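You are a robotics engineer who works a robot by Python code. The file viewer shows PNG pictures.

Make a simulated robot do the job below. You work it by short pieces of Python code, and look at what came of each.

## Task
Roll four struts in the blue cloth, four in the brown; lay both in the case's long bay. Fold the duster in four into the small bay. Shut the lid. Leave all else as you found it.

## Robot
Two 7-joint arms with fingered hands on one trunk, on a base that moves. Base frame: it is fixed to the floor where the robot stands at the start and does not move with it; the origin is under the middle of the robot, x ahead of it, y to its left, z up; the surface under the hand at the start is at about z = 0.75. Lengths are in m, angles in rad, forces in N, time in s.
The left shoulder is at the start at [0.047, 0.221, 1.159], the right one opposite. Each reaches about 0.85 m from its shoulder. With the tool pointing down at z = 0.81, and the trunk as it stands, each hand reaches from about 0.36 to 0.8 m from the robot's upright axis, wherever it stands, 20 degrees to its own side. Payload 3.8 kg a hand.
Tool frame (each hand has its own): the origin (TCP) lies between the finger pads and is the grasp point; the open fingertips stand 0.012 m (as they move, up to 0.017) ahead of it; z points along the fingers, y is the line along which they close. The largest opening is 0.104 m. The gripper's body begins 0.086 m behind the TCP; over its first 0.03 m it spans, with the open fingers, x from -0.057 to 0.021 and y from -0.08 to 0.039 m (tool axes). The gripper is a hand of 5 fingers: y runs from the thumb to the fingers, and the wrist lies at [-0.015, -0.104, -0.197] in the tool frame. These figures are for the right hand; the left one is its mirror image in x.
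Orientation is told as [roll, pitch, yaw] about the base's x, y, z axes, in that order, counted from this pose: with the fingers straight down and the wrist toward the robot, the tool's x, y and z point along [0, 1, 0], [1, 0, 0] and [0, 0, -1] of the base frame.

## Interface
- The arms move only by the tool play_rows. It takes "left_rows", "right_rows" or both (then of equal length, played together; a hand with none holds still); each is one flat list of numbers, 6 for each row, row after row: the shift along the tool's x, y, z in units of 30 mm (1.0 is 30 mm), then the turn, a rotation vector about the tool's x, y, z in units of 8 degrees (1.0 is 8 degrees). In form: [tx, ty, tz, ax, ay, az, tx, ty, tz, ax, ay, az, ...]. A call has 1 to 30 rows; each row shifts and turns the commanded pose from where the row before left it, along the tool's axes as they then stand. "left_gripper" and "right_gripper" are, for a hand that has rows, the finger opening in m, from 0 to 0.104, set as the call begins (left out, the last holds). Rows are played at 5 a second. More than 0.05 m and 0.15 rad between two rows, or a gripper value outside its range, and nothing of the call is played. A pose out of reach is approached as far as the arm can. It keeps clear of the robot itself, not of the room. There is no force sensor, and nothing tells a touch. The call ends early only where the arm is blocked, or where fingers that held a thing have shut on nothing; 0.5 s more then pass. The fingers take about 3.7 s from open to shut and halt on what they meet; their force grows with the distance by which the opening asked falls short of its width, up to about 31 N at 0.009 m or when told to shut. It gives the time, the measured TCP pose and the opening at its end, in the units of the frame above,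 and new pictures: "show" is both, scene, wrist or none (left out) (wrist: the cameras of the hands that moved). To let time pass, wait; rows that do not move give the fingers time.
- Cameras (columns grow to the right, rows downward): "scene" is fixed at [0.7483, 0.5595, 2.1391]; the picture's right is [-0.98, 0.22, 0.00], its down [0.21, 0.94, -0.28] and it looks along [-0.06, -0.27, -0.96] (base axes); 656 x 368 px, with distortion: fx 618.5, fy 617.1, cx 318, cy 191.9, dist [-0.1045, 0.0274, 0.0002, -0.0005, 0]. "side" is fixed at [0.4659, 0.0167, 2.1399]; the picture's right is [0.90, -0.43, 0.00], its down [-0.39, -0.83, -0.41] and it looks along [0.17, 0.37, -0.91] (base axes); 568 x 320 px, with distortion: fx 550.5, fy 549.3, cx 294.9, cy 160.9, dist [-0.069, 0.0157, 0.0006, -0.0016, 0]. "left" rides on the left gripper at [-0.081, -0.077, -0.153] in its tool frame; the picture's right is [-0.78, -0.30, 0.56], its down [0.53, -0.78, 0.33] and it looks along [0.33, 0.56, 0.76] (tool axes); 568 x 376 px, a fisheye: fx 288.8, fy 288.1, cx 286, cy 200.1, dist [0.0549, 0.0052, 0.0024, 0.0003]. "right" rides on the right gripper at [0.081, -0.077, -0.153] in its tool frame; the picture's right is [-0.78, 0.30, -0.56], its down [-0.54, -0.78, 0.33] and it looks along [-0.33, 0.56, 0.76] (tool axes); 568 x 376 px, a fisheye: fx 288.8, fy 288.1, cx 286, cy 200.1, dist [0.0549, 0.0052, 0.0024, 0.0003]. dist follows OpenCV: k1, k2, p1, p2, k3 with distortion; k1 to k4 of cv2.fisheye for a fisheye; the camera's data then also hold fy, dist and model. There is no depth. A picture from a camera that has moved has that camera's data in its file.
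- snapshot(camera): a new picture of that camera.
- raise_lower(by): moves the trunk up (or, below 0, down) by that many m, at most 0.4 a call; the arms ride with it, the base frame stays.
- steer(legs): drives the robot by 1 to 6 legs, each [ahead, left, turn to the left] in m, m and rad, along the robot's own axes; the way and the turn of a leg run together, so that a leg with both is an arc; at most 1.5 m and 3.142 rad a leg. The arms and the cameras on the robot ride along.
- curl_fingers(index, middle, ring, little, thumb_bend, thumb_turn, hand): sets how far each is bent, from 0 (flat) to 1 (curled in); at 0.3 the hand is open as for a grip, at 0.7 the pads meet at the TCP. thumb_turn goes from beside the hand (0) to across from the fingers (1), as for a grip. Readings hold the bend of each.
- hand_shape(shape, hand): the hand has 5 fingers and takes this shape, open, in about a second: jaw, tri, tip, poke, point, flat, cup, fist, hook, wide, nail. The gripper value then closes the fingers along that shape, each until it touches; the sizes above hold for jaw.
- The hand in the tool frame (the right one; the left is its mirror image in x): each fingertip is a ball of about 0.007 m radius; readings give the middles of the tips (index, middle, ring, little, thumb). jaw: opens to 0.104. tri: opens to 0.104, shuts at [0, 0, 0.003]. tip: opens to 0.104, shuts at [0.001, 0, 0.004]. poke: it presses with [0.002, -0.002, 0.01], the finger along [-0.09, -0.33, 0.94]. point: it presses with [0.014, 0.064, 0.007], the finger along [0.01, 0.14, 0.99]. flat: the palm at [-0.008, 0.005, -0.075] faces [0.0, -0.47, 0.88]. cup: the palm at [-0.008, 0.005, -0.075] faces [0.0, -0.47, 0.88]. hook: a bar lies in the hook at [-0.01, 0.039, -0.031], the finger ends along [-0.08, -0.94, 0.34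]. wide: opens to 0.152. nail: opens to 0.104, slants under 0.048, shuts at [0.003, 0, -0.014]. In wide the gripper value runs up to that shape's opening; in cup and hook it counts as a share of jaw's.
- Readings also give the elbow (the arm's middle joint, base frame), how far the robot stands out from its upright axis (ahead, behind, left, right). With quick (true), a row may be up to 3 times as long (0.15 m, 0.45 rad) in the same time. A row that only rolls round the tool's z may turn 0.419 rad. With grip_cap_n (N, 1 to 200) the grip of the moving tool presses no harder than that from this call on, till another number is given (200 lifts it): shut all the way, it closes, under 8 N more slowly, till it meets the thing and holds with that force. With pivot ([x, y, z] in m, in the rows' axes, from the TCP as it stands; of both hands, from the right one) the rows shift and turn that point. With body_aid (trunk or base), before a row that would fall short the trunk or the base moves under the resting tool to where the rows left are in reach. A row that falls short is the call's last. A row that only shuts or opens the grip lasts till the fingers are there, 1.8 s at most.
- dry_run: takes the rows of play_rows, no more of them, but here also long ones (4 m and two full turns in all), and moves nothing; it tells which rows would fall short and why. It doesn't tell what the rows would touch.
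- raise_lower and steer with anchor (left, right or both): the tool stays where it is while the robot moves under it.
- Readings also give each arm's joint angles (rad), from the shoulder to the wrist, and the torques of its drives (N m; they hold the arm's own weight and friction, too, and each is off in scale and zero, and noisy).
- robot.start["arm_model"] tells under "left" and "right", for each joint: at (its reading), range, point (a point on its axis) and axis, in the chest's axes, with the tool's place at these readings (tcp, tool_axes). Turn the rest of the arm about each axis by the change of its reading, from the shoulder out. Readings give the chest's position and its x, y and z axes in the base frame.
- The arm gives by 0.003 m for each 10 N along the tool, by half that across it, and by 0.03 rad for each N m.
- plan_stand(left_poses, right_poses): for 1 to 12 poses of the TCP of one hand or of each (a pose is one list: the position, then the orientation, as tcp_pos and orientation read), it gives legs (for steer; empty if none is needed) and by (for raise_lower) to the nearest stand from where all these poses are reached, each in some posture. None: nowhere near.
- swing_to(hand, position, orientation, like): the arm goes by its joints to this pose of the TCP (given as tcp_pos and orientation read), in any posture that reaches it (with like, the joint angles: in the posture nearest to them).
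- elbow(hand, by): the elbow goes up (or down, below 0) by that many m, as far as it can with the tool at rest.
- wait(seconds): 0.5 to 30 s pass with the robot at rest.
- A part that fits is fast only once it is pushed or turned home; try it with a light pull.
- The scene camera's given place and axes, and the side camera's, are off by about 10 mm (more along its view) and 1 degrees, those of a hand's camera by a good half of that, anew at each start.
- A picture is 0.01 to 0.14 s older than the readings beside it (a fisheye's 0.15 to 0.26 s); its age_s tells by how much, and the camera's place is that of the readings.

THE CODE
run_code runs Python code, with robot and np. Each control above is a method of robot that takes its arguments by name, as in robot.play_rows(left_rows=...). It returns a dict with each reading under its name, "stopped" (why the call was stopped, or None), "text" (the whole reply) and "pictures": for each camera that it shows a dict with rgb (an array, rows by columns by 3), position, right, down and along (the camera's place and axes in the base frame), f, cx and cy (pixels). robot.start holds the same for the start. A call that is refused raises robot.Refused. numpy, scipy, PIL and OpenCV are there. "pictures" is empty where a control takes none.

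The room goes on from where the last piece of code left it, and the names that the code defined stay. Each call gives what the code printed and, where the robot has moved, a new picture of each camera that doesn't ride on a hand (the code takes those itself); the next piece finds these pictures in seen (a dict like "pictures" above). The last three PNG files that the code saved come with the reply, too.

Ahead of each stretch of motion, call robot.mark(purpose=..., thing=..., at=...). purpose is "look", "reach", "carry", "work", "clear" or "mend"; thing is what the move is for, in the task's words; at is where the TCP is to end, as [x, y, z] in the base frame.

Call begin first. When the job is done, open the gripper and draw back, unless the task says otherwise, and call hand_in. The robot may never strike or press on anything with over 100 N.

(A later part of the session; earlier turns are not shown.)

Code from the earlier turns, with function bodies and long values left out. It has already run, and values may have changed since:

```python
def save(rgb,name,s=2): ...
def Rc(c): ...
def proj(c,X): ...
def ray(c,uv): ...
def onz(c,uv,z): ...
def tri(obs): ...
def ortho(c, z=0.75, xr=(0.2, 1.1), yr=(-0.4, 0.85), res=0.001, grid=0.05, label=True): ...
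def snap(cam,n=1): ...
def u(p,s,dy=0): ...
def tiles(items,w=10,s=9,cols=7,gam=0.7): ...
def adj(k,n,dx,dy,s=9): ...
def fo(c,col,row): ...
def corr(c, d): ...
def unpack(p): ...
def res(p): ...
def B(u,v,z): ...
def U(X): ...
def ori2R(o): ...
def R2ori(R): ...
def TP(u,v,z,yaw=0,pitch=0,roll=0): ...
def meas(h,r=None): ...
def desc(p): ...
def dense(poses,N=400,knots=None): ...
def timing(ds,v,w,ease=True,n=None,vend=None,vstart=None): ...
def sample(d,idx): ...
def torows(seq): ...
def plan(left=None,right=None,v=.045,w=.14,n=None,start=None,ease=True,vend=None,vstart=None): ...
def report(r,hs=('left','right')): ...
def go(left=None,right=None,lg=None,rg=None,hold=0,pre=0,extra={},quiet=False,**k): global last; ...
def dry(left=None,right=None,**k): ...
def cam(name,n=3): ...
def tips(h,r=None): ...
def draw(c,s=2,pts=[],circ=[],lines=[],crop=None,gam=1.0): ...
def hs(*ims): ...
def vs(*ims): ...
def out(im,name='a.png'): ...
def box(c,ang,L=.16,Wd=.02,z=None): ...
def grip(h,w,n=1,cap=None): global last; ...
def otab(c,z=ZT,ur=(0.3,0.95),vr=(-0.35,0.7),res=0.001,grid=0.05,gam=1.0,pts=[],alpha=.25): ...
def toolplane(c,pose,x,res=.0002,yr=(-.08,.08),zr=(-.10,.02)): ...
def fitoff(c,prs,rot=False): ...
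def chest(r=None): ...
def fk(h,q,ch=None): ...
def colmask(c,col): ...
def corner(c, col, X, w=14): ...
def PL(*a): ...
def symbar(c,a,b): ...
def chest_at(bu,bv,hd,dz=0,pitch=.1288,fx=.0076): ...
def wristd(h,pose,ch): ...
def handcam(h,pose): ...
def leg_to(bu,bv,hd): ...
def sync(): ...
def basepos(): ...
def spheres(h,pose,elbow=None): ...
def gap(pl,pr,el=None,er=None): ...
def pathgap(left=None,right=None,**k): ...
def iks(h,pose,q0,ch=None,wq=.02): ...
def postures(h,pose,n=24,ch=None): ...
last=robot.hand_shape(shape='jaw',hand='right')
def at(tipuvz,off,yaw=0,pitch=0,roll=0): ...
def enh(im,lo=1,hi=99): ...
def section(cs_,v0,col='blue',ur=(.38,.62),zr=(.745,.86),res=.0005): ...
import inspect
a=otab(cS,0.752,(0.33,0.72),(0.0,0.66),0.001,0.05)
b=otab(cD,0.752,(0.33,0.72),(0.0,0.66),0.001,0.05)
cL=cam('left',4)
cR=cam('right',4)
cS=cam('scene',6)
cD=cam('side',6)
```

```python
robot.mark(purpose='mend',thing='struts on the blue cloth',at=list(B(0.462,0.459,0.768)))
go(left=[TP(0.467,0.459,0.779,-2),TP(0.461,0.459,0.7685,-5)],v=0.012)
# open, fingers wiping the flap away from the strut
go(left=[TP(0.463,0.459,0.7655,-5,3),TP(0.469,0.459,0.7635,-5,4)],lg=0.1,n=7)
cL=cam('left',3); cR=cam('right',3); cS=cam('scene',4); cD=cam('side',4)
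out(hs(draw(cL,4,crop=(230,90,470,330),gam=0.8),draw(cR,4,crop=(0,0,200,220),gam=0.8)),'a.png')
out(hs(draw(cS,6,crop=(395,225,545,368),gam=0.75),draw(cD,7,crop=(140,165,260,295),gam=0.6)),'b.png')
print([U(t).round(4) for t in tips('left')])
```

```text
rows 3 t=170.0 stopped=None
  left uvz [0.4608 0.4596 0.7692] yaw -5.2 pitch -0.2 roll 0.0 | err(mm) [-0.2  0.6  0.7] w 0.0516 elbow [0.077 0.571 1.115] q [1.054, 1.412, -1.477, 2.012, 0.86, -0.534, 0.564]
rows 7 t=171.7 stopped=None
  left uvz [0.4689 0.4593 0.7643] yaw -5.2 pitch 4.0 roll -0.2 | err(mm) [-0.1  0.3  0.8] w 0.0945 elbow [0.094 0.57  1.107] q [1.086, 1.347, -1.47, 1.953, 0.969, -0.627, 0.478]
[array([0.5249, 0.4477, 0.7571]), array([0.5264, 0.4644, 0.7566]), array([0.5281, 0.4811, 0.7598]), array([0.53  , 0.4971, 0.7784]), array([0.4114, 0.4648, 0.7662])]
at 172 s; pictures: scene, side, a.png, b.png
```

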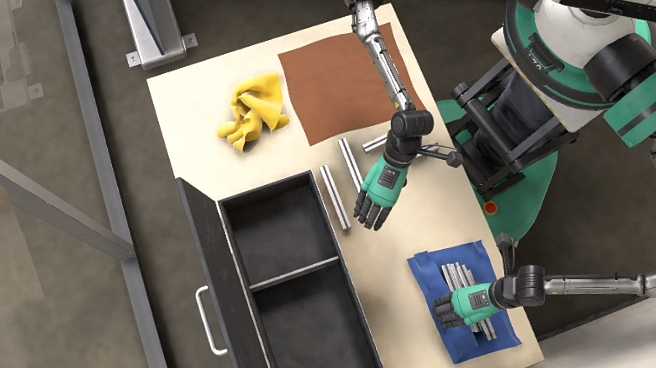

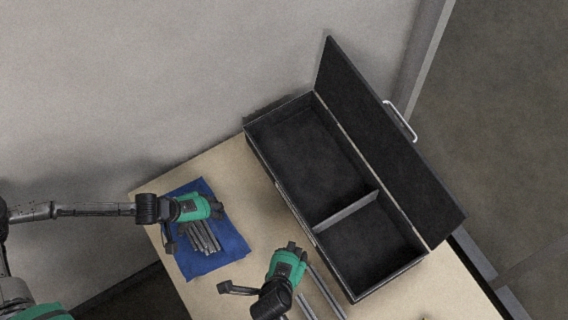

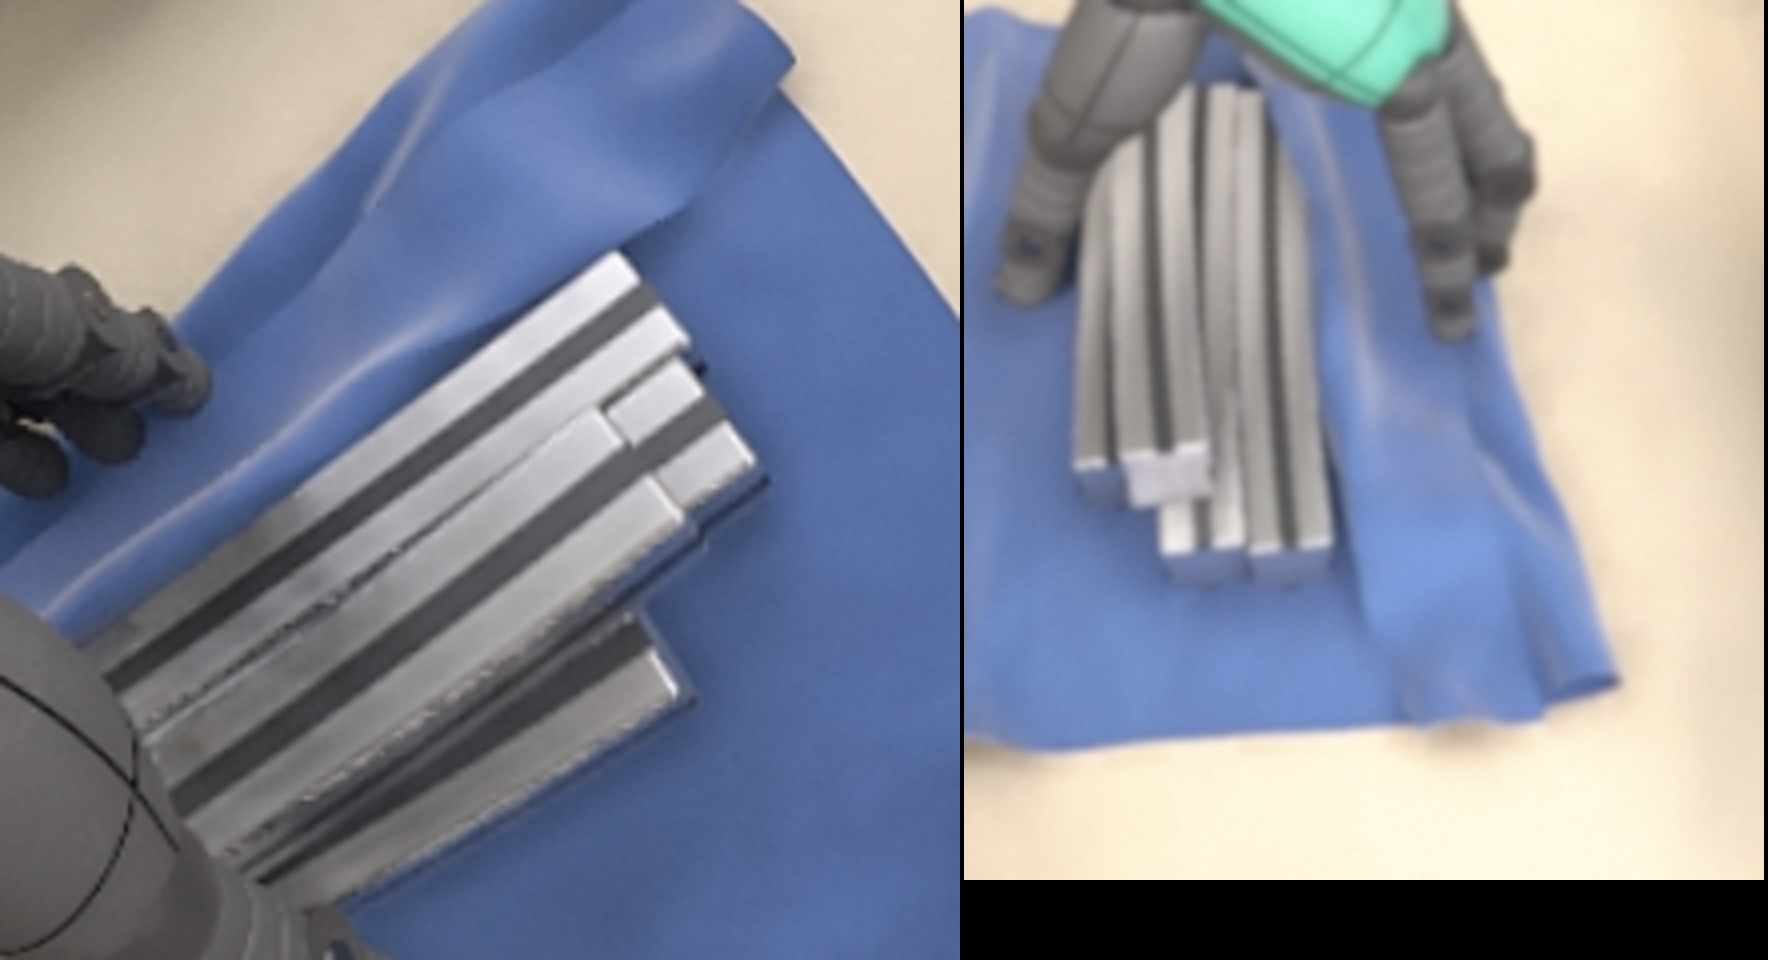

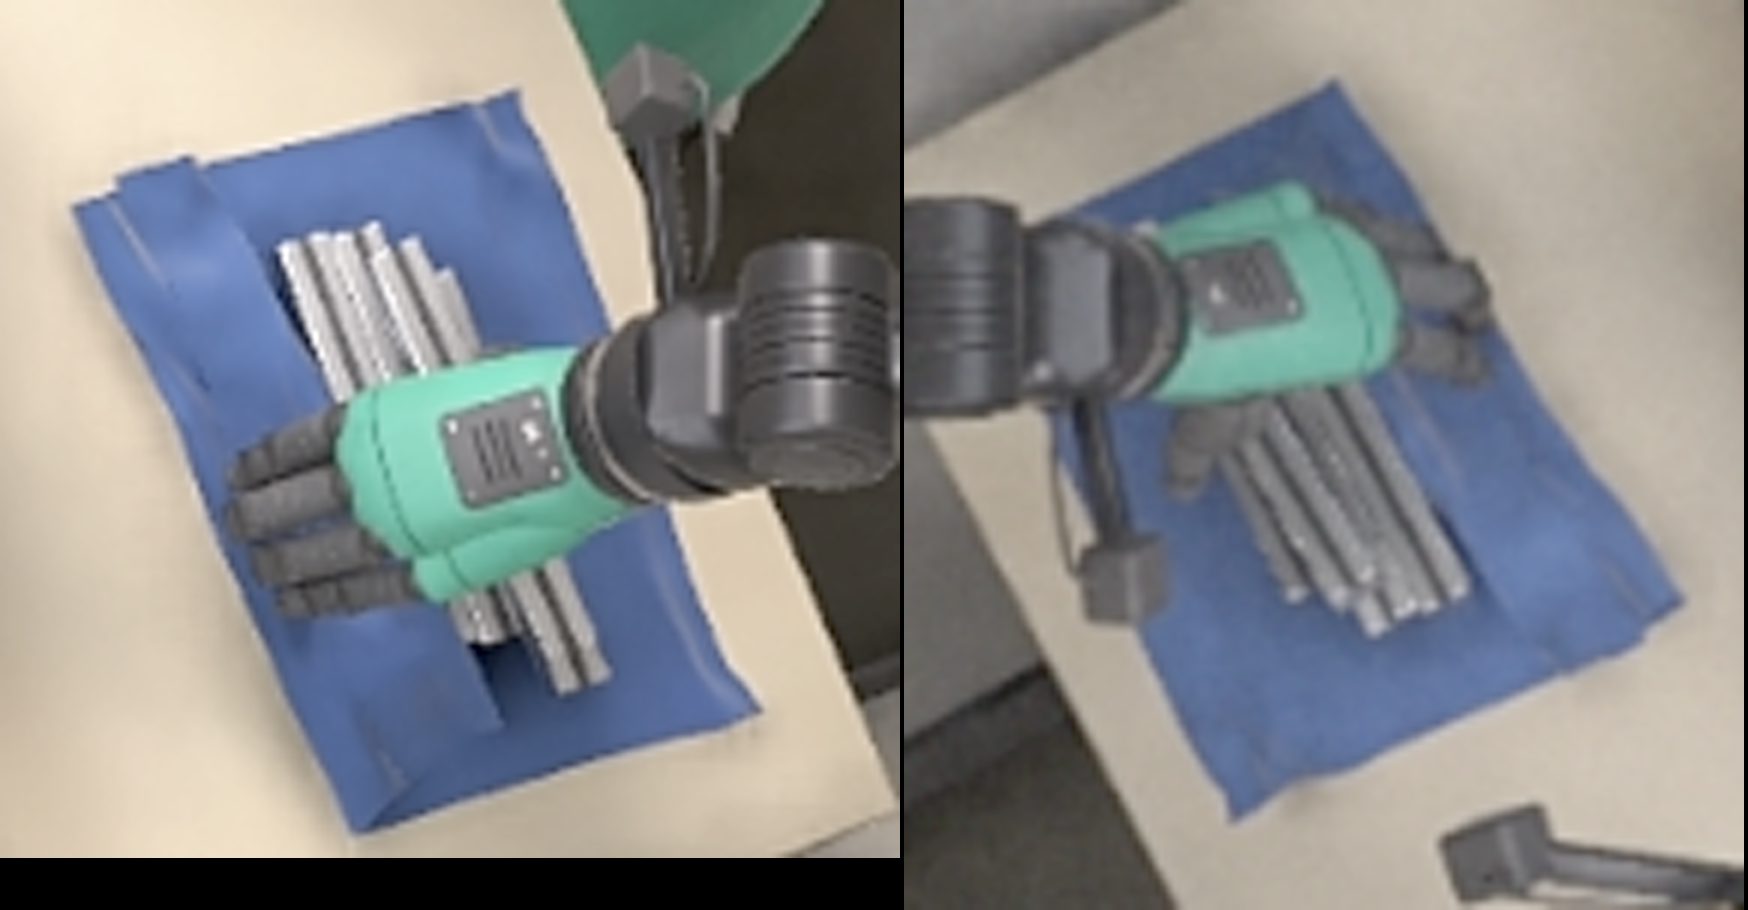

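```python
robot.mark(purpose='mend',thing='blue cloth',at=list(B(0.497,0.459,0.764)))
last=robot.curl_fingers(thumb_bend=0.05,hand='left')
print([U(t).round(4) for t in tips('left')])
th=U(tips('left')[4])
if th[0]<0.395 or th[2]>0.80:
    go(left=[TP(0.497,0.459,0.7635,-5,4)],n=5)
cL=cam('left',3); cR=cam('right',3); cS=cam('scene',4); cD=cam('side',4)
out(hs(draw(cL,4,crop=(230,90,470,376),gam=0.8),draw(cR,4,crop=(0,0,200,220),gam=0.8)),'a.png')
out(hs(draw(cS,6,crop=(395,225,545,368),gam=0.75),draw(cD,7,crop=(140,165,260,295),gam=0.6)),'b.png')
print([U(t).round(4) for t in tips('left')])
```

```text
[array([0.5248, 0.4478, 0.7571]), array([0.5262, 0.4645, 0.7566]), array([0.5279, 0.4812, 0.7599]), array([0.5297, 0.4972, 0.7785]), array([0.3935, 0.4684, 0.7756])]
rows 5 t=174.5 stopped=None
  left uvz [0.4968 0.4594 0.7646] yaw -5.2 pitch 4.0 roll -0.1 | err(mm) [-0.2  0.4  1.1] w 0.1188 elbow [0.116 0.567 1.096] q [1.107, 1.264, -1.45, 1.866, 1.011, -0.658, 0.438]
[array([0.5528, 0.4478, 0.7574]), array([0.5523, 0.465 , 0.7569]), array([0.556 , 0.4812, 0.7602]), array([0.5578, 0.4972, 0.7788]), array([0.4215, 0.4687, 0.7765])]
at 174 s; pictures: scene, side, a.png, b.png
```

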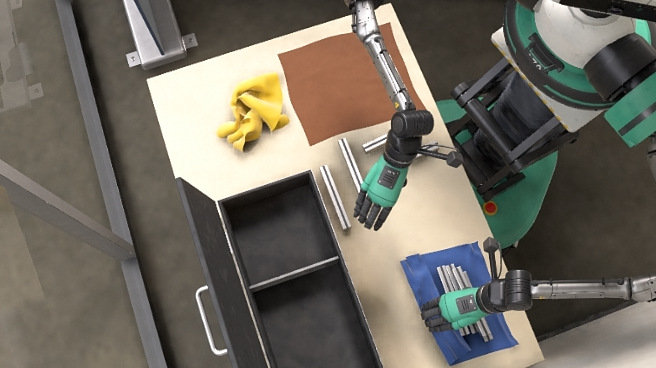

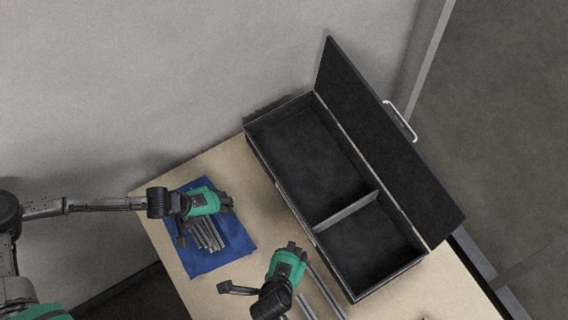

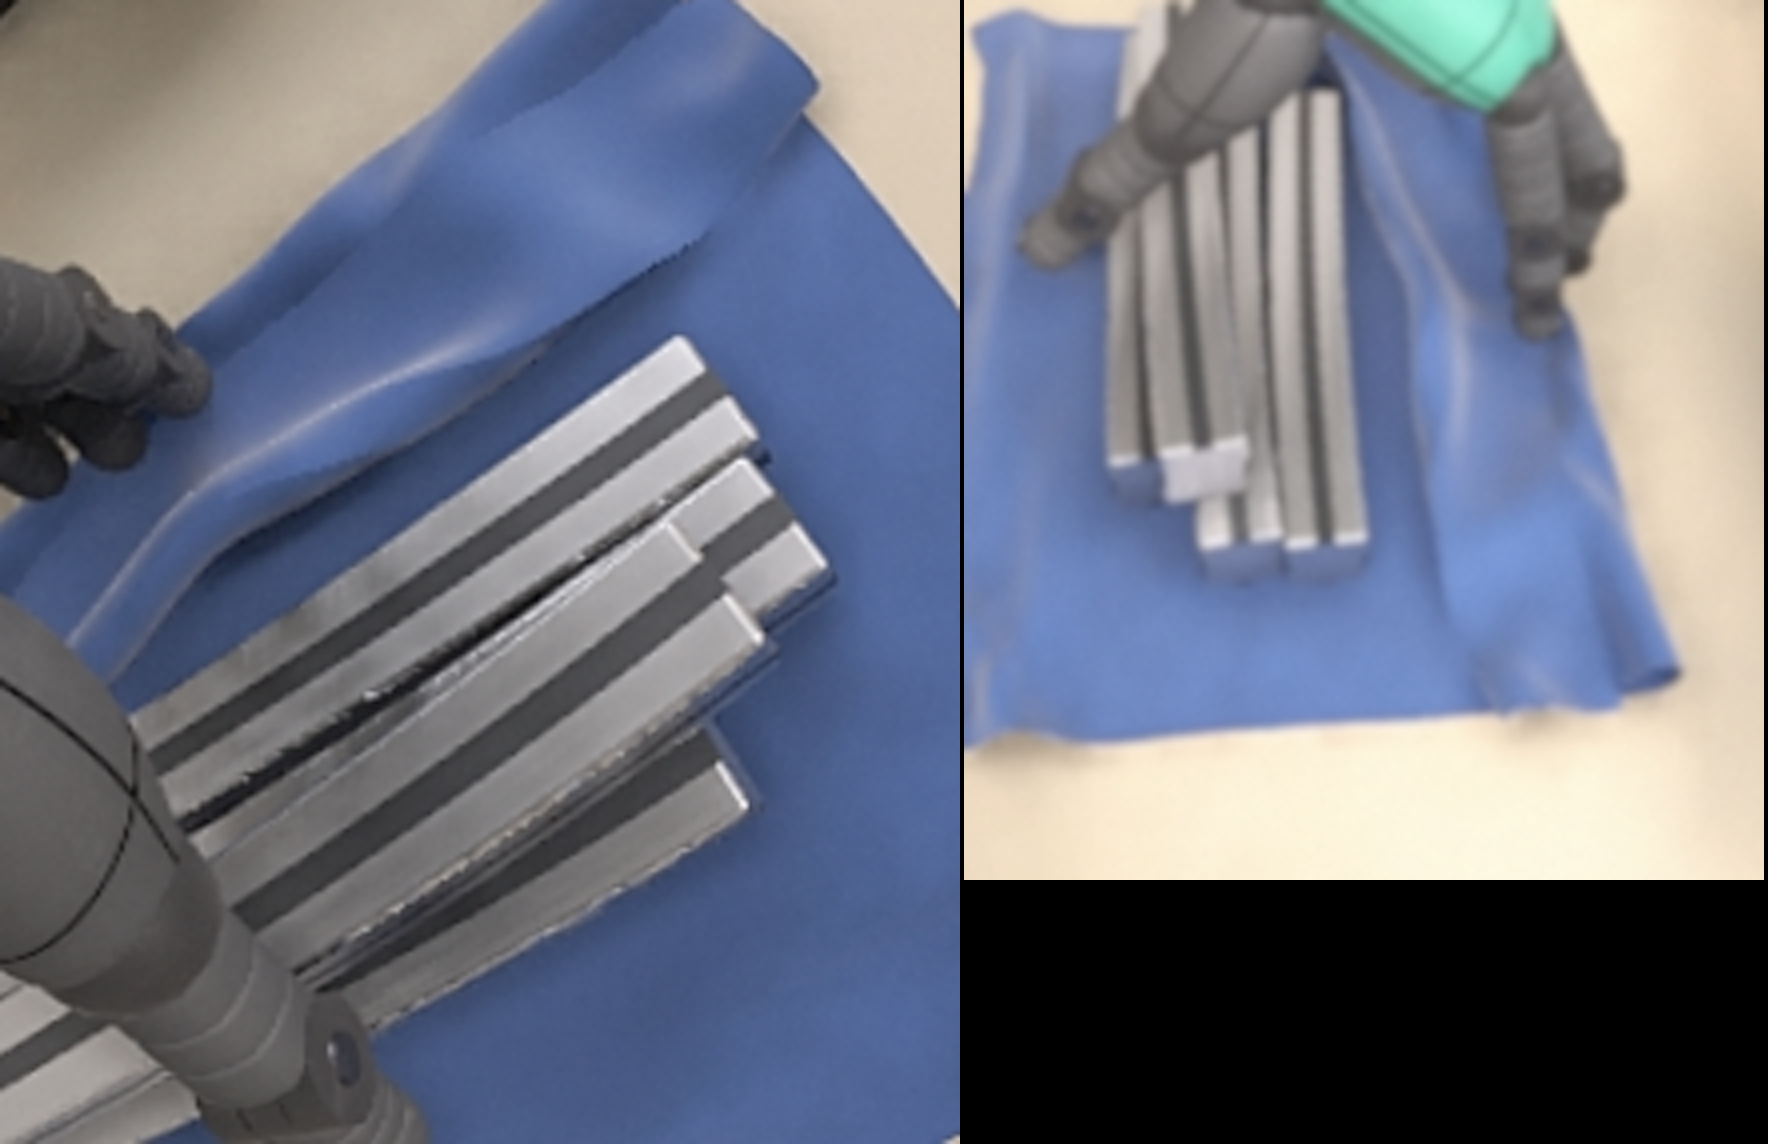

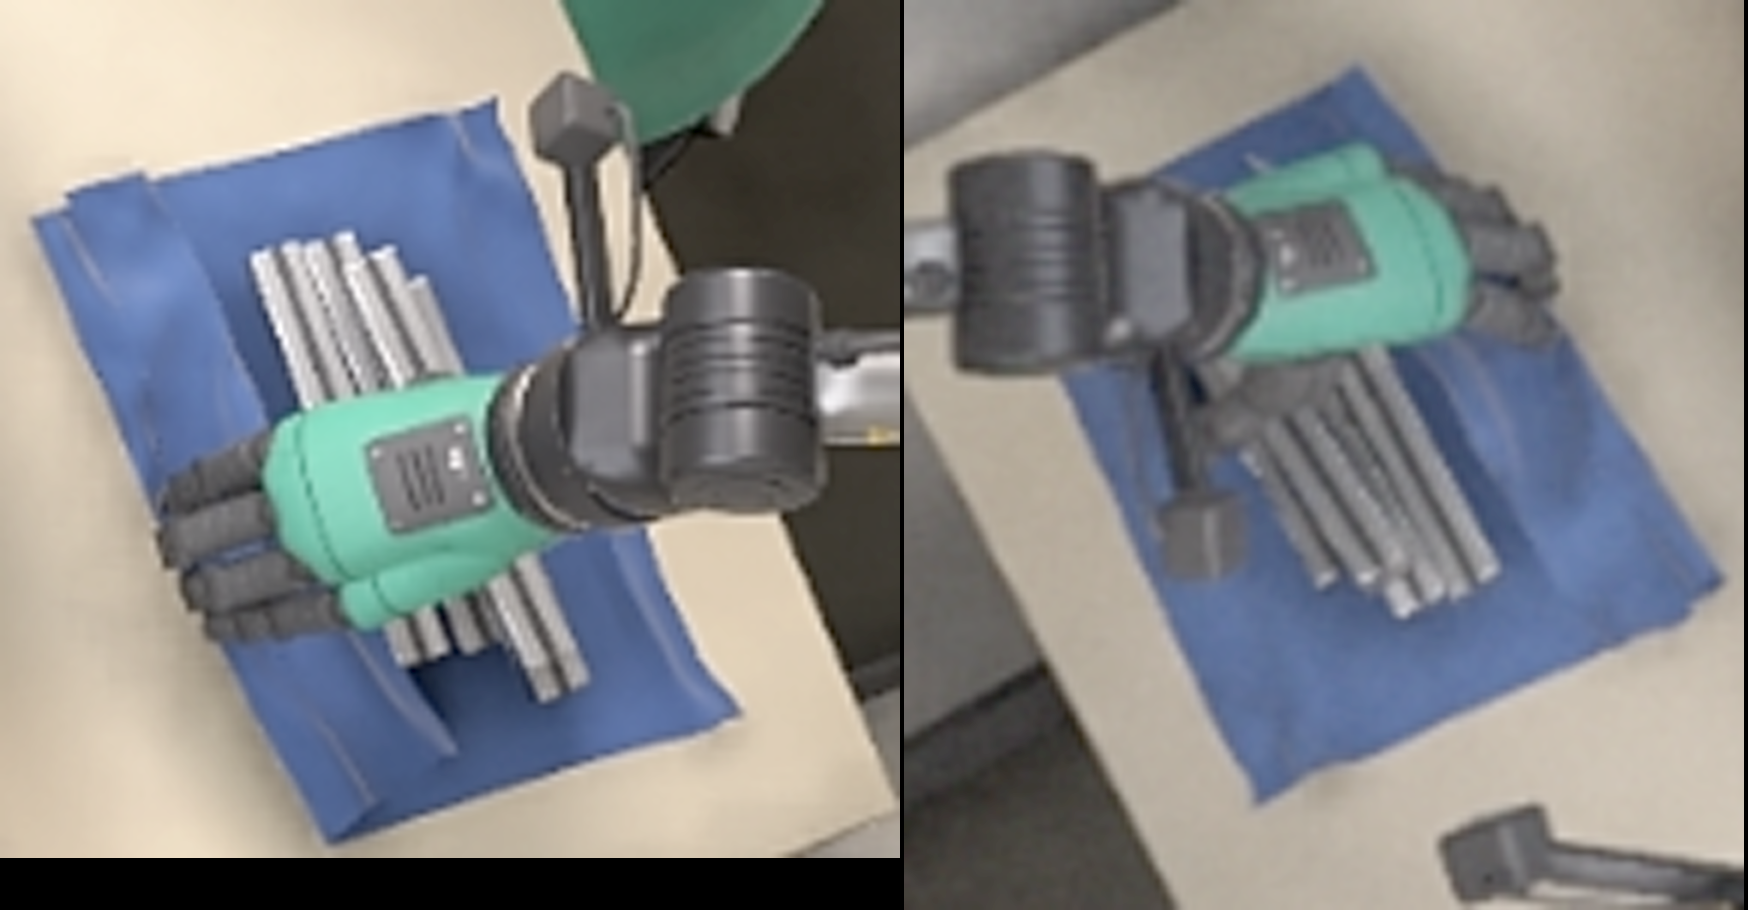

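```python
ims=[otab(c,0.772,(0.36,0.60),(0.32,0.60),0.0005,0.02,gam=0.8) for c in (cS,cL,cR)]
out(hs(*ims),'a.png')
```

```text
at 174 s; pictures: a.png
```

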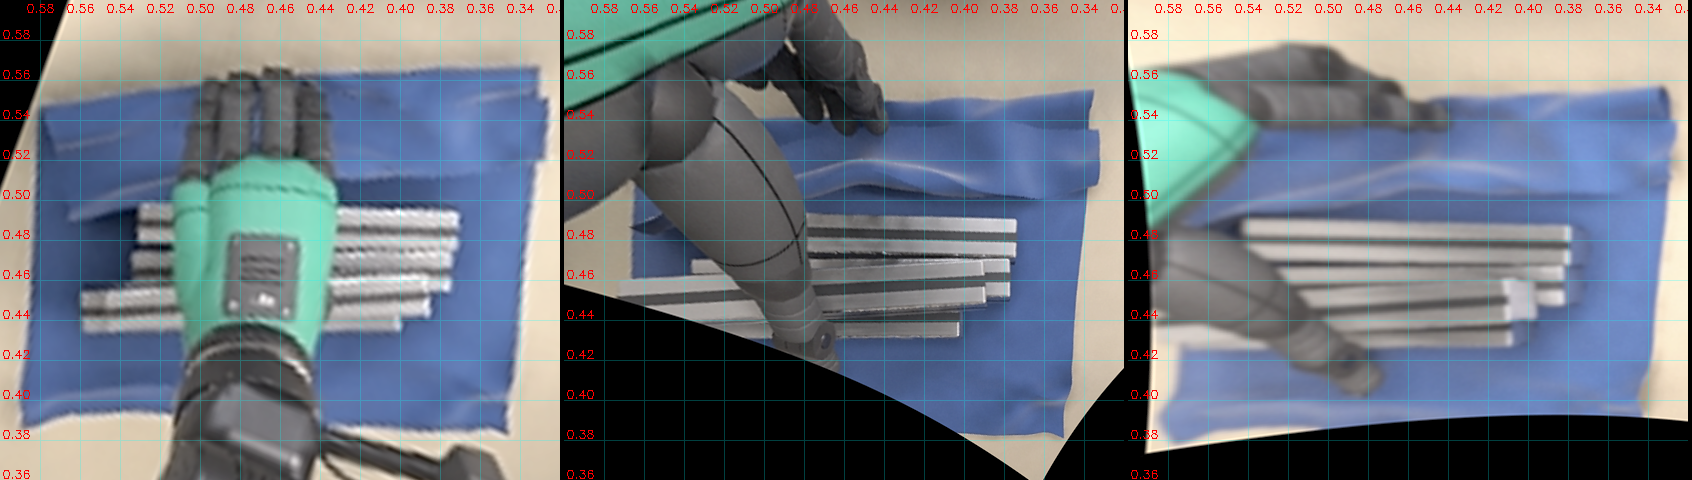

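```python
robot.mark(purpose='mend',thing='struts on the blue cloth',at=list(B(0.462,0.463,0.769)))
go(left=[TP(0.494,0.460,0.779,-5,3),TP(0.474,0.462,0.793,-6,1)],v=0.015,quiet=True)
go(left=[TP(0.461,0.463,0.793,-6,0),TP(0.4585,0.463,0.785,-6,0),TP(0.4585,0.463,0.7695,-6,0)],lg=0.076,n=6)
print([U(t).round(4) for t in tips('left')])
cL=cam('left',2); cR=cam('right',2)
out(hs(draw(cL,4,crop=(200,130,440,376),gam=0.8),draw(cR,4,crop=(0,0,200,220),gam=0.8)),'a.png')
```

```text
rows 6 t=177.1 stopped=None
  left uvz [0.459  0.4635 0.7697] yaw -5.9 pitch 0.2 roll 0.0 | err(mm) [0.5 0.5 0.2] w 0.0771 elbow [0.075 0.571 1.116] q [1.035, 1.421, -1.452, 2.005, 0.908, -0.531, 0.506]
[array([0.503 , 0.453 , 0.7653]), array([0.5058, 0.4694, 0.7659]), array([0.5079, 0.4859, 0.7695]), array([0.51  , 0.5005, 0.7831]), array([0.4139, 0.4678, 0.7669])]
at 177 s; pictures: scene, side, a.png
```

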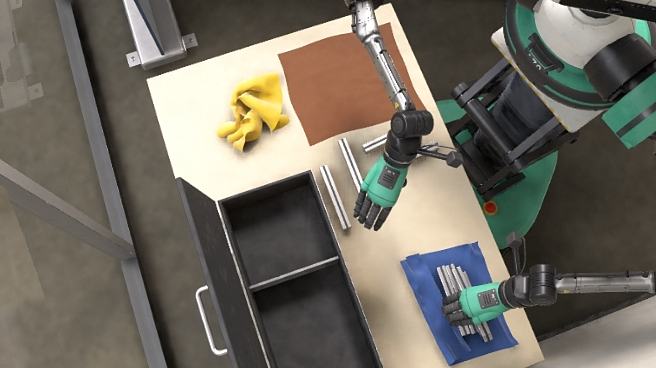

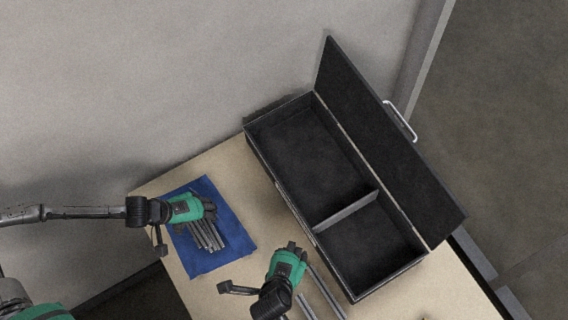

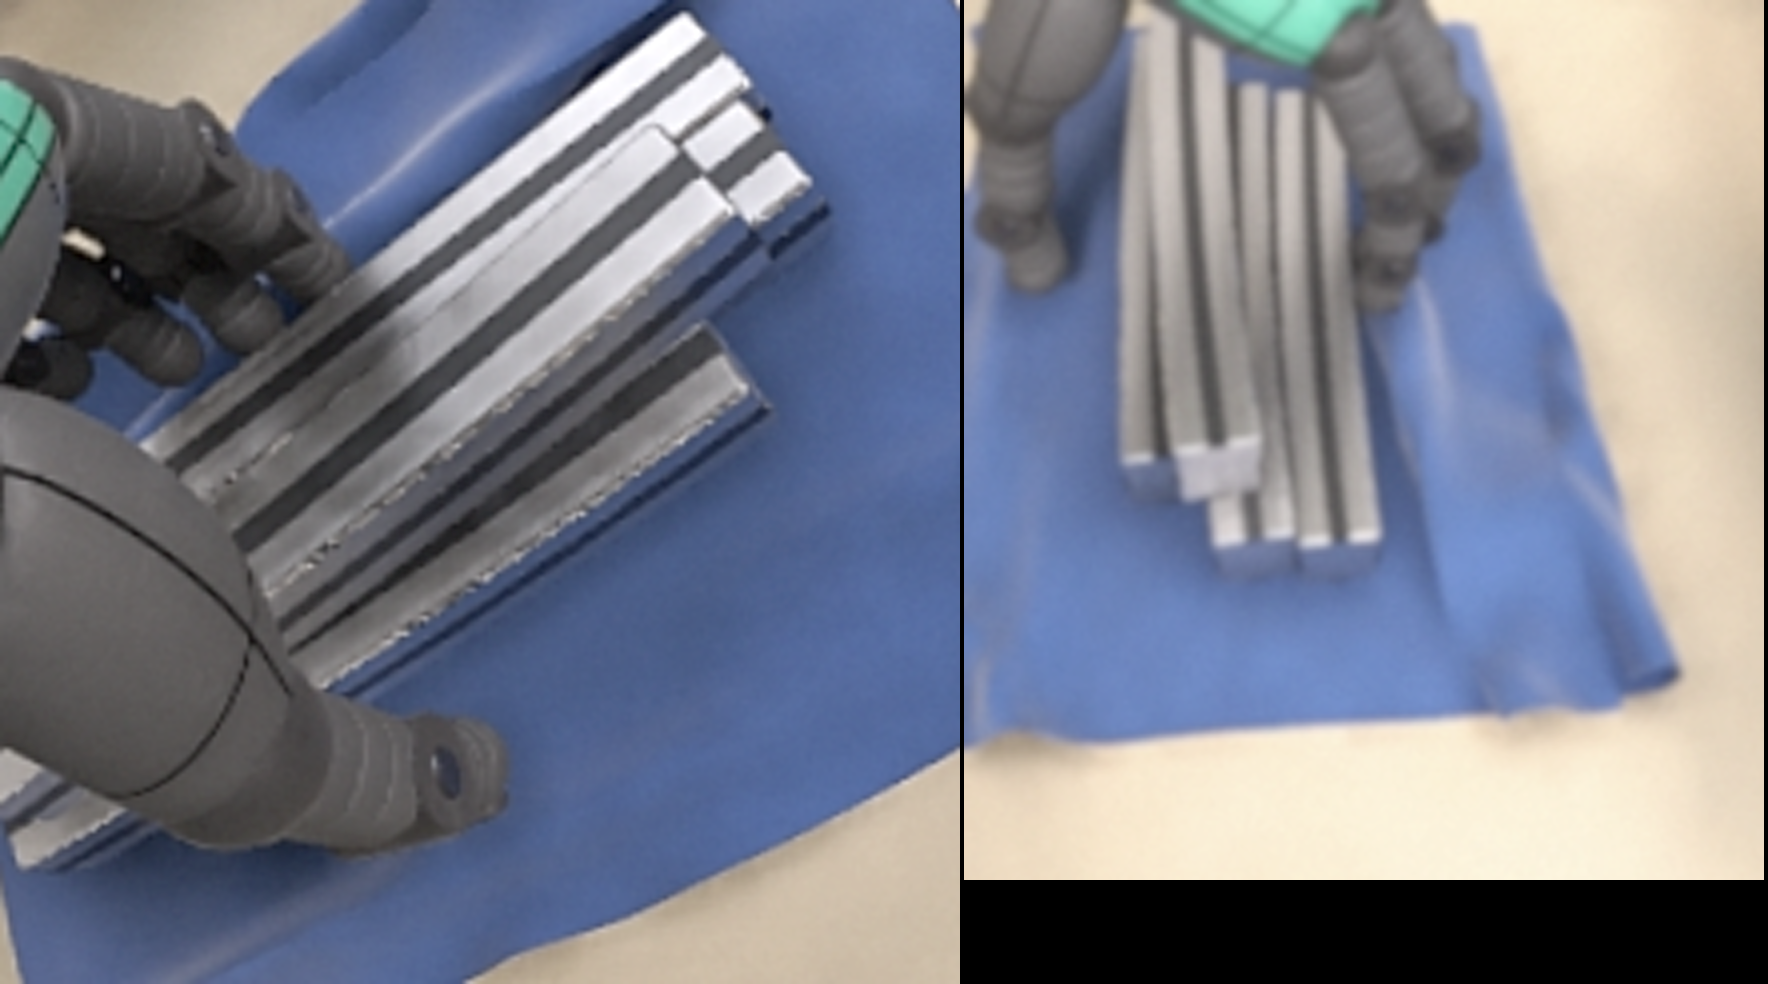

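```python
go(left=[TP(0.4625,0.463,0.7690,-3,0)],lg=0.04,n=6,extra={'grip_cap_n':25})
print([U(t).round(4) for t in tips('left')])
go(left=[TP(0.4625,0.463,0.792,-3,0)],n=3)
cL=cam('left',2); cR=cam('right',2); cS=cam('scene',3)
out(hs(draw(cL,4,crop=(200,110,440,356),gam=0.8),draw(cR,4,crop=(0,0,200,220),gam=0.8)),'a.png')
```

```text
rows 6 t=178.8 stopped=None
  left uvz [0.4628 0.4633 0.7693] yaw -3.2 pitch -0.1 roll -0.2 | err(mm) [0.3 0.3 0.3] w 0.0501 elbow [0.077 0.571 1.114] q [1.025, 1.408, -1.442, 2.007, 0.838, -0.55, 0.607]
[array([0.498 , 0.4552, 0.7652]), array([0.4973, 0.4719, 0.7656]), array([0.4959, 0.4896, 0.7705]), array([0.4949, 0.5033, 0.7819]), array([0.4277, 0.4646, 0.766 ])]
rows 3 t=179.8 stopped=None
  left uvz [0.4625 0.464  0.7913] yaw -3.1 pitch 0.0 roll -0.1 | err(mm) [-0.   1.  -0.7] w 0.0495 elbow [0.07  0.572 1.122] q [1.051, 1.445, -1.415, 2.053, 0.902, -0.592, 0.569]
at 180 s; pictures: scene, side, a.png
```

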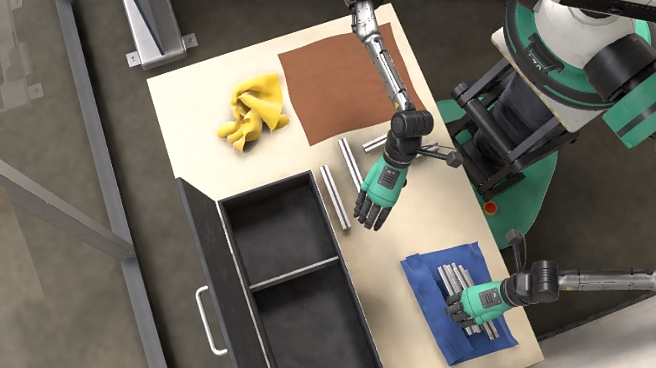

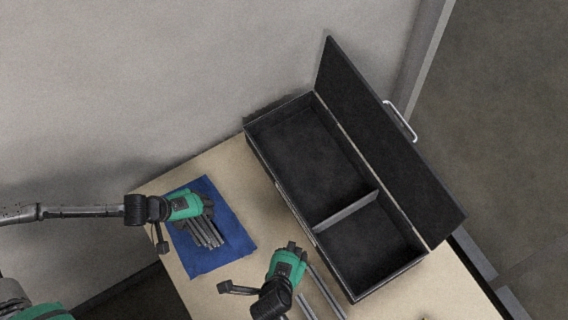

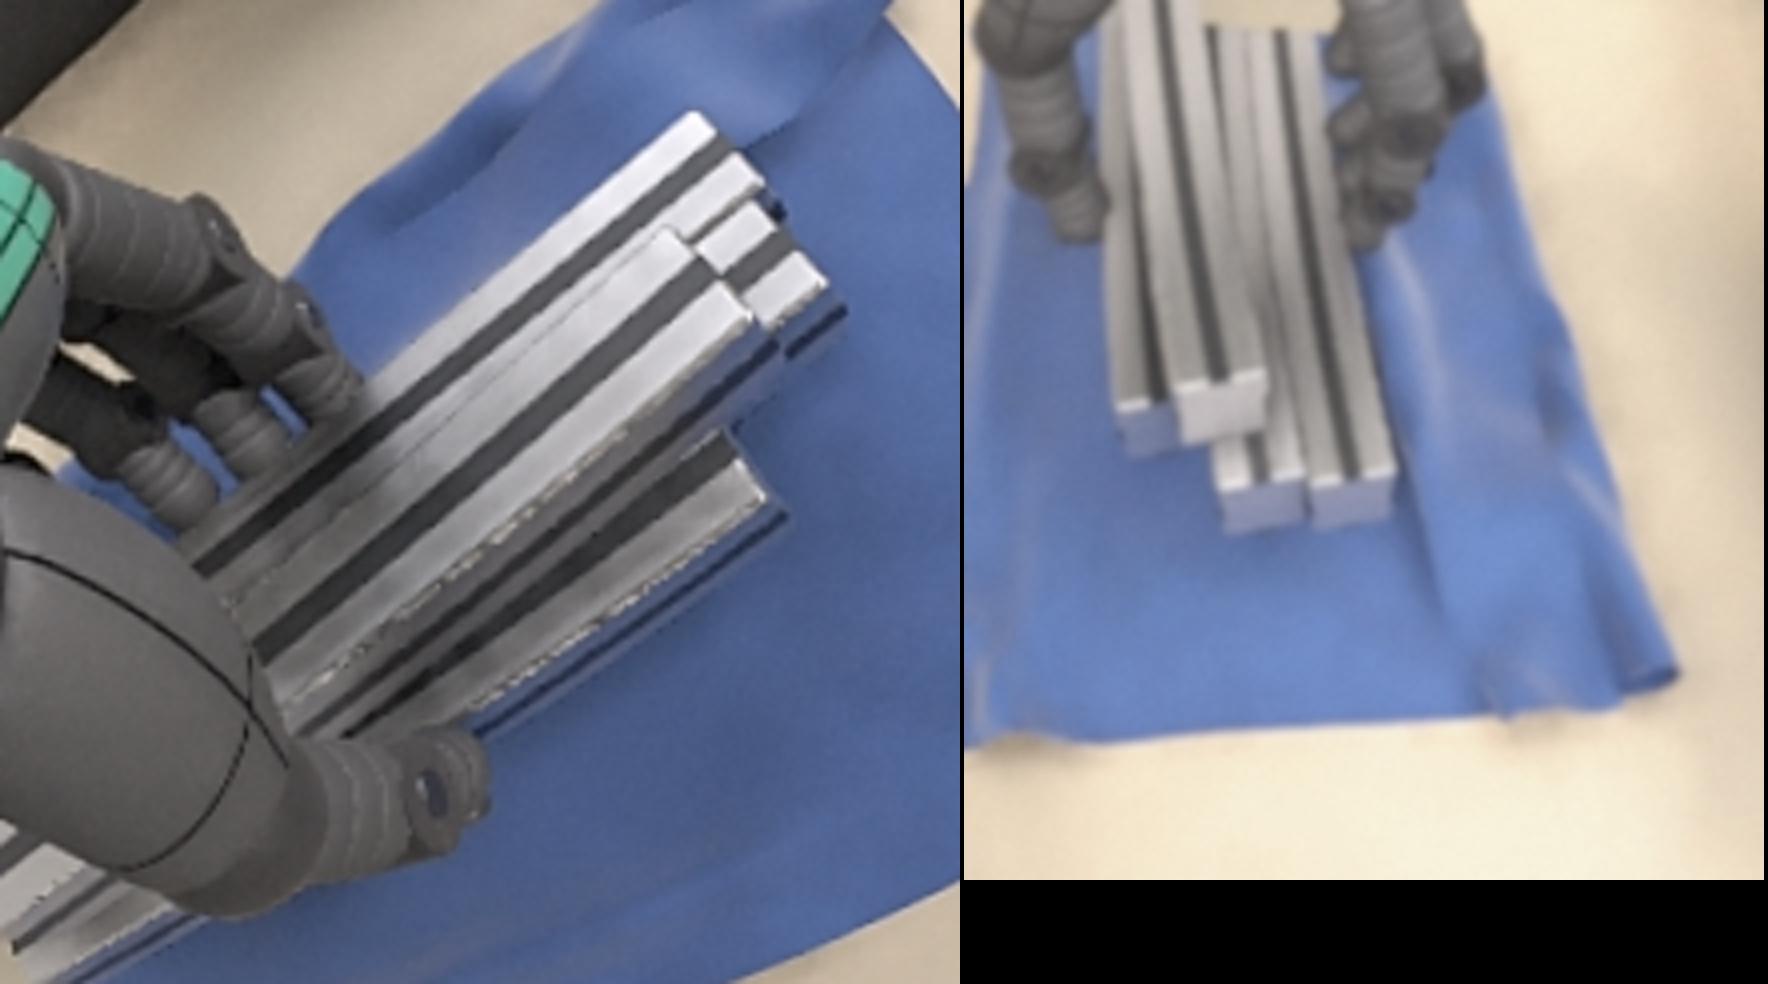

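```python
cD=cam('side',4)
ims=[otab(cS,0.752,(0.34,0.70),(0.28,0.64),0.0006,0.02,gam=0.8),otab(cD,0.752,(0.34,0.70),(0.28,0.64),0.0006,0.02,gam=0.65),otab(cL,0.7945,(0.34,0.70),(0.28,0.64),0.0006,0.02,gam=0.8)]
out(hs(*ims),'a.png')
import inspect
Lp=[TP(0.50,0.452,0.803,-4),TP(0.585,0.42,0.795,-5),TP(0.604,0.413,0.768,-5)]
for Rp in ([TP(0.50,0.20,0.89,45),TP(0.44,0.19,0.89,45),TP(0.41,0.20,0.88,45)],[TP(0.50,0.20,0.89,45),TP(0.44,0.22,0.87,45),TP(0.40,0.25,0.84,45)]):
    print(pathgap(left=Lp,right=Rp)); print(dry(left=Lp,right=Rp)['text'][:400])
```

```text
((0.101, (12, 2)), 6)
8 rows: every row is in reach
left fingertips at the last pose, as now bent (base frame): [[0.591, 0.471, 0.764], [0.59, 0.488, 0.764], [0.587, 0.505, 0.768], [0.585, 0.519, 0.78], [0.521, 0.475, 0.765]]
right fingertips at the last pose, as now bent (base frame): [[0.417, 0.291, 0.877], [0.43, 0.281, 0.877], [0.443, 0.271, 0.879], [0.454, 0.26, 0.899], [0.35, 0.198, 0.878]]
every row is in reach
left fingertips at the last pose, as now bent (base frame): [[0.591, 0.471, 0.764], [0.59, 0.488, 0.764], [0.587, 0.505, 0.768], [0.585, 0.519, 0.78], [0.521, 0.475, 0.765]]
right fingertips at the last pose, as now bent (base frame): [[0.417, 0.291, 0.877], [0.43, 0.281, 0.877], [0.443, 0.271, 0.879], [0.454, 0.26, 0.899], [0.35, 0.198, 0.878]]
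((0.072, (12, 6)), 6)
9 rows: every row is in reach
left fingertips at the last pose, as now bent (base frame): [[0.591, 0.471, 0.764], [0.59, 0.488, 0.764], [0.587, 0.505, 0.768], [0.585, 0.519, 0.78], [0.521, 0.475, 0.765]]
right fingertips at the last pose, as now bent (base frame): [[0.402, 0.34, 0.838], [0.415, 0.329, 0.838], [0.427, 0.319, 0.84], [0.439, 0.308, 0.86], [0.334, 0.247, 0.838]]
every row is in reach
left fingertips at the last pose, as now bent (base frame): [[0.591, 0.471, 0.764], [0.59, 0.488, 0.764], [0.587, 0.505, 0.768], [0.585, 0.519, 0.78], [0.521, 0.475, 0.765]]
right fingertips at the last pose, as now bent (base frame): [[0.402, 0.34, 0.838], [0.415, 0.329, 0.838], [0.427, 0.319, 0.84], [0.439, 0.308, 0.86], [0.334, 0.247, 0.838]]
at 183 s; pictures: scene, side, a.png
```

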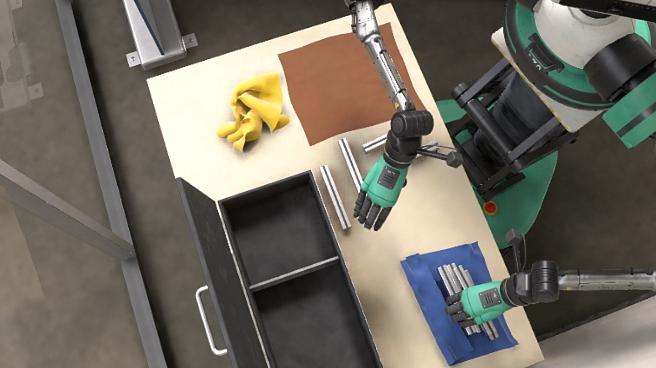

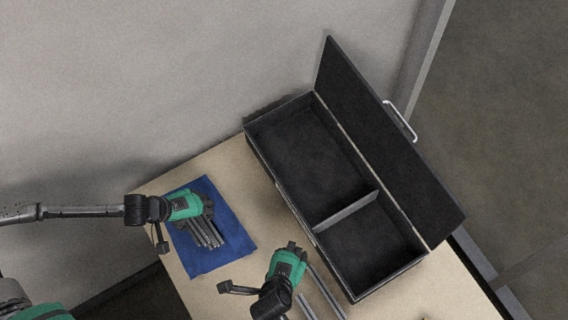

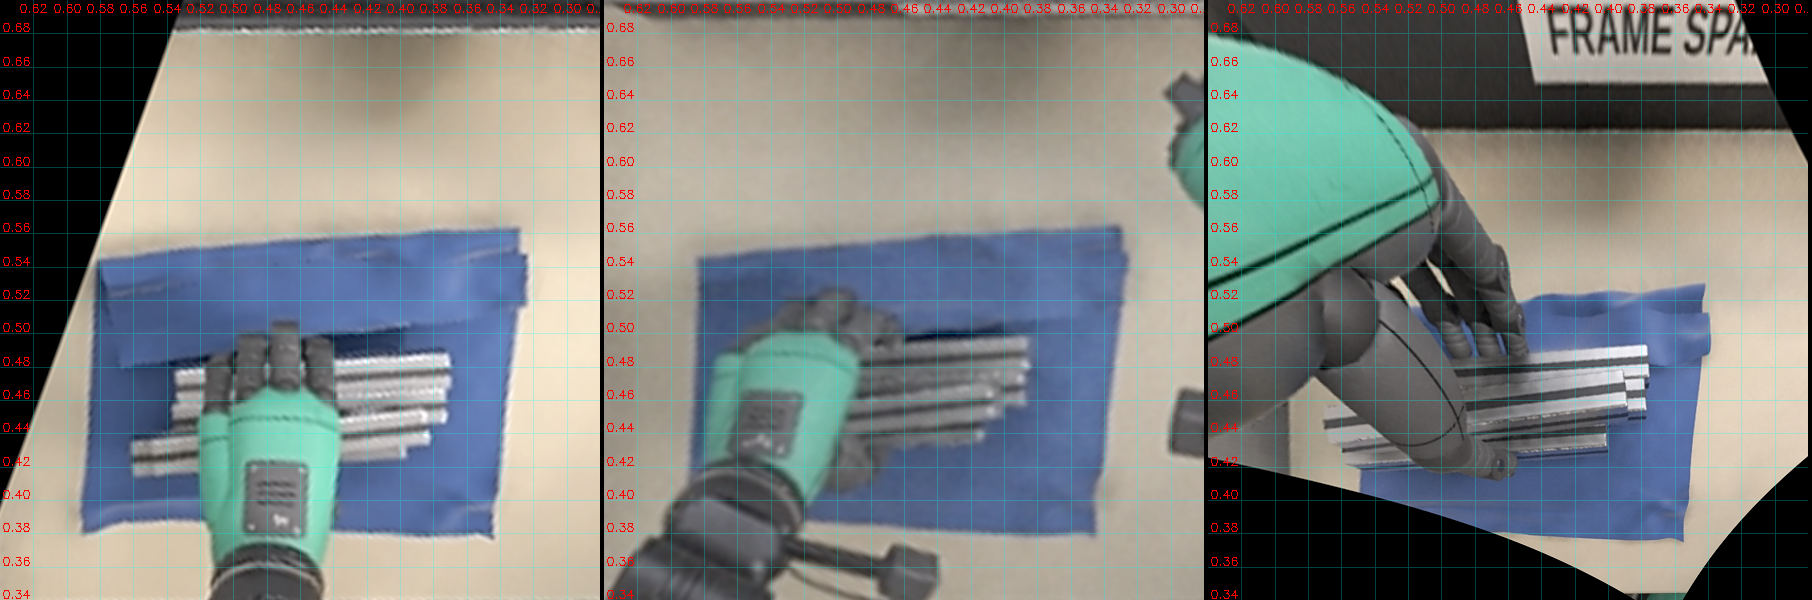

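```python
robot.mark(purpose='mend',thing='struts for the blue cloth',at=list(B(0.604,0.41,0.768)))
Lp=[TP(0.50,0.452,0.803,-4),TP(0.585,0.418,0.797,-6),TP(0.604,0.41,0.778,-6.5),TP(0.604,0.41,0.7675,-6.5)]
Rp=[TP(0.51,0.205,0.885,45),TP(0.45,0.215,0.87,45),TP(0.42,0.235,0.85,45),TP(0.41,0.245,0.84,45)]
print(pathgap(left=Lp,right=Rp))
go(left=Lp,right=Rp,rg=0.028,v=0.025)
grip('left',0.078,n=2)
cL=cam('left',2); cR=cam('right',2); cS=cam('scene',3)
ims=[otab(c,0.7705,(0.50,0.70),(0.28,0.56),0.0005,0.02,gam=0.8) for c in (cS,cL,cR)]
out(hs(*ims),'a.png')
```

```text
((0.069, (12, 6)), 8)
rows 10 t=185.4 stopped=None
  left uvz [0.6047 0.4101 0.7687] yaw -6.3 pitch -0.1 roll -0.2 | err(mm) [0.7 0.1 1.2] w 0.0489 elbow [0.204 0.537 1.064] q [1.189, 0.93, -1.443, 1.595, 0.97, -0.689, 0.468]
  right uvz [0.4101 0.2451 0.8402] yaw 44.9 pitch -0.1 roll -0.1 | err(mm) [0.1 0.1 0.2] w 0.0291 elbow [ 0.472 -0.143  1.015] q [1.175, 0.337, -1.571, 2.135, 0.442, -1.48, 1.253]
t=186.8 stopped=None
  left uvz [0.604  0.4109 0.7673] yaw -6.2 pitch 0.0 roll -0.2 | err(mm) [-0.   0.9 -0.2] w 0.0789 elbow [0.204 0.537 1.064] q [1.187, 0.93, -1.445, 1.595, 0.97, -0.688, 0.468]
  tips [[-0.0054, 0.0463, 0.004], [0.0115, 0.0459, 0.0041], [0.028, 0.0465, 0.0002], [0.0424, 0.0451, -0.0124], [0.0001, -0.0481, 0.0037]] bend [0.4, 0.4, 0.4, 0.42, 0.39, 0.99]
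at 187 s; pictures: scene, side, a.png
```

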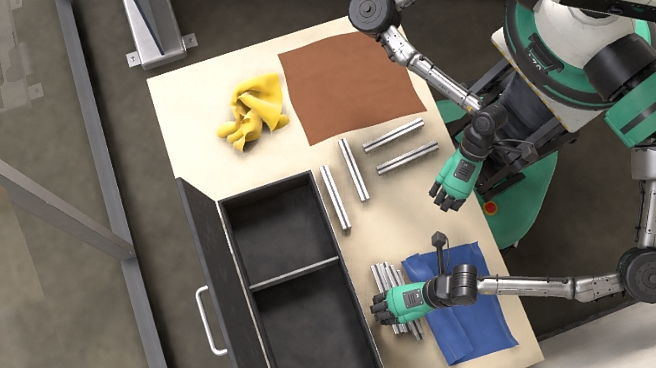

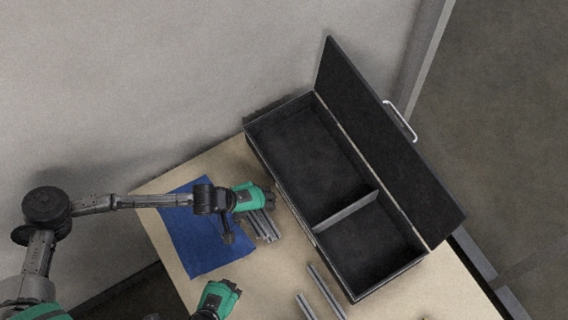

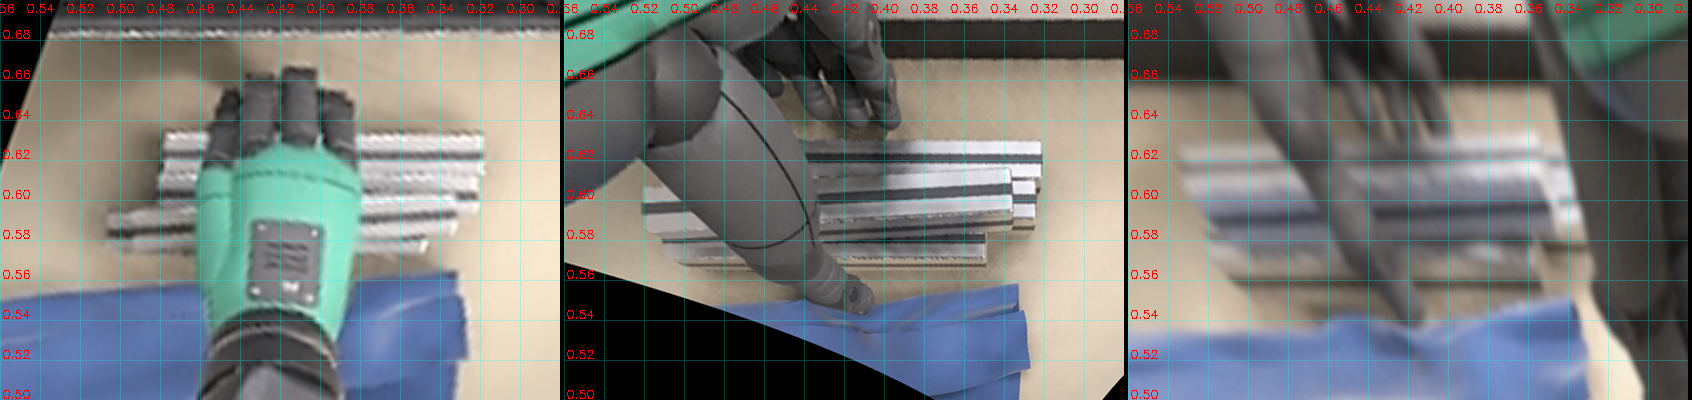

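```python
robot.mark(purpose='work',thing='struts for the blue cloth',at=list(B(0.545,0.493,0.771)))
off=[-0.0054,0.0463,0.004]
P=[TP(0.603,0.415,0.785,-5,1),TP(0.60,0.48,0.80,-2,3),at((0.62,0.535,0.785),off,0,6),at((0.585,0.536,0.768),off,0,8),at((0.581,0.525,0.762),off,0,8)]
print(dry(left=P)['text'][:60])
go(left=P,v=0.03)
go(left=[at((0.581,0.489,0.762),off,0,8)],n=4)
cL=cam('left',2); cS=cam('scene',3)
out(hs(otab(cS,0.7705,(0.50,0.70),(0.28,0.56),0.0005,0.02,gam=0.8),draw(cL,2,gam=0.8)),'a.png')
```

```text
8 rows: every row is in reach
left fingertips at the last pose, as now bent (base frame): [[0.521, 0.585, 0.762], [0.519, 0.602, 0.762], [0.518, 0.619, 0.766], [0.517, 0.633, 0.779], [0.428, 0.581, 0.776]]
every row is in reach
left fingertips at the last pose, as n
rows 9 t=189.1 stopped=None
  left uvz [0.5357 0.5301 0.7728] yaw -0.0 pitch 7.9 roll -0.3 | err(mm) [-0.  -0.3  0.4] w 0.0798 elbow [0.149 0.562 1.092] q [1.187, 1.155, -1.421, 1.559, 1.269, -0.749, 0.199]
rows 4 t=190.3 stopped=None
  left uvz [0.5357 0.4949 0.773 ] yaw -0.0 pitch 7.9 roll -0.3 | err(mm) [-0.   0.5  0.6] w 0.0798 elbow [0.151 0.561 1.089] q [1.178, 1.143, -1.421, 1.651, 1.157, -0.777, 0.344]
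at 190 s; pictures: scene, side, a.png
```

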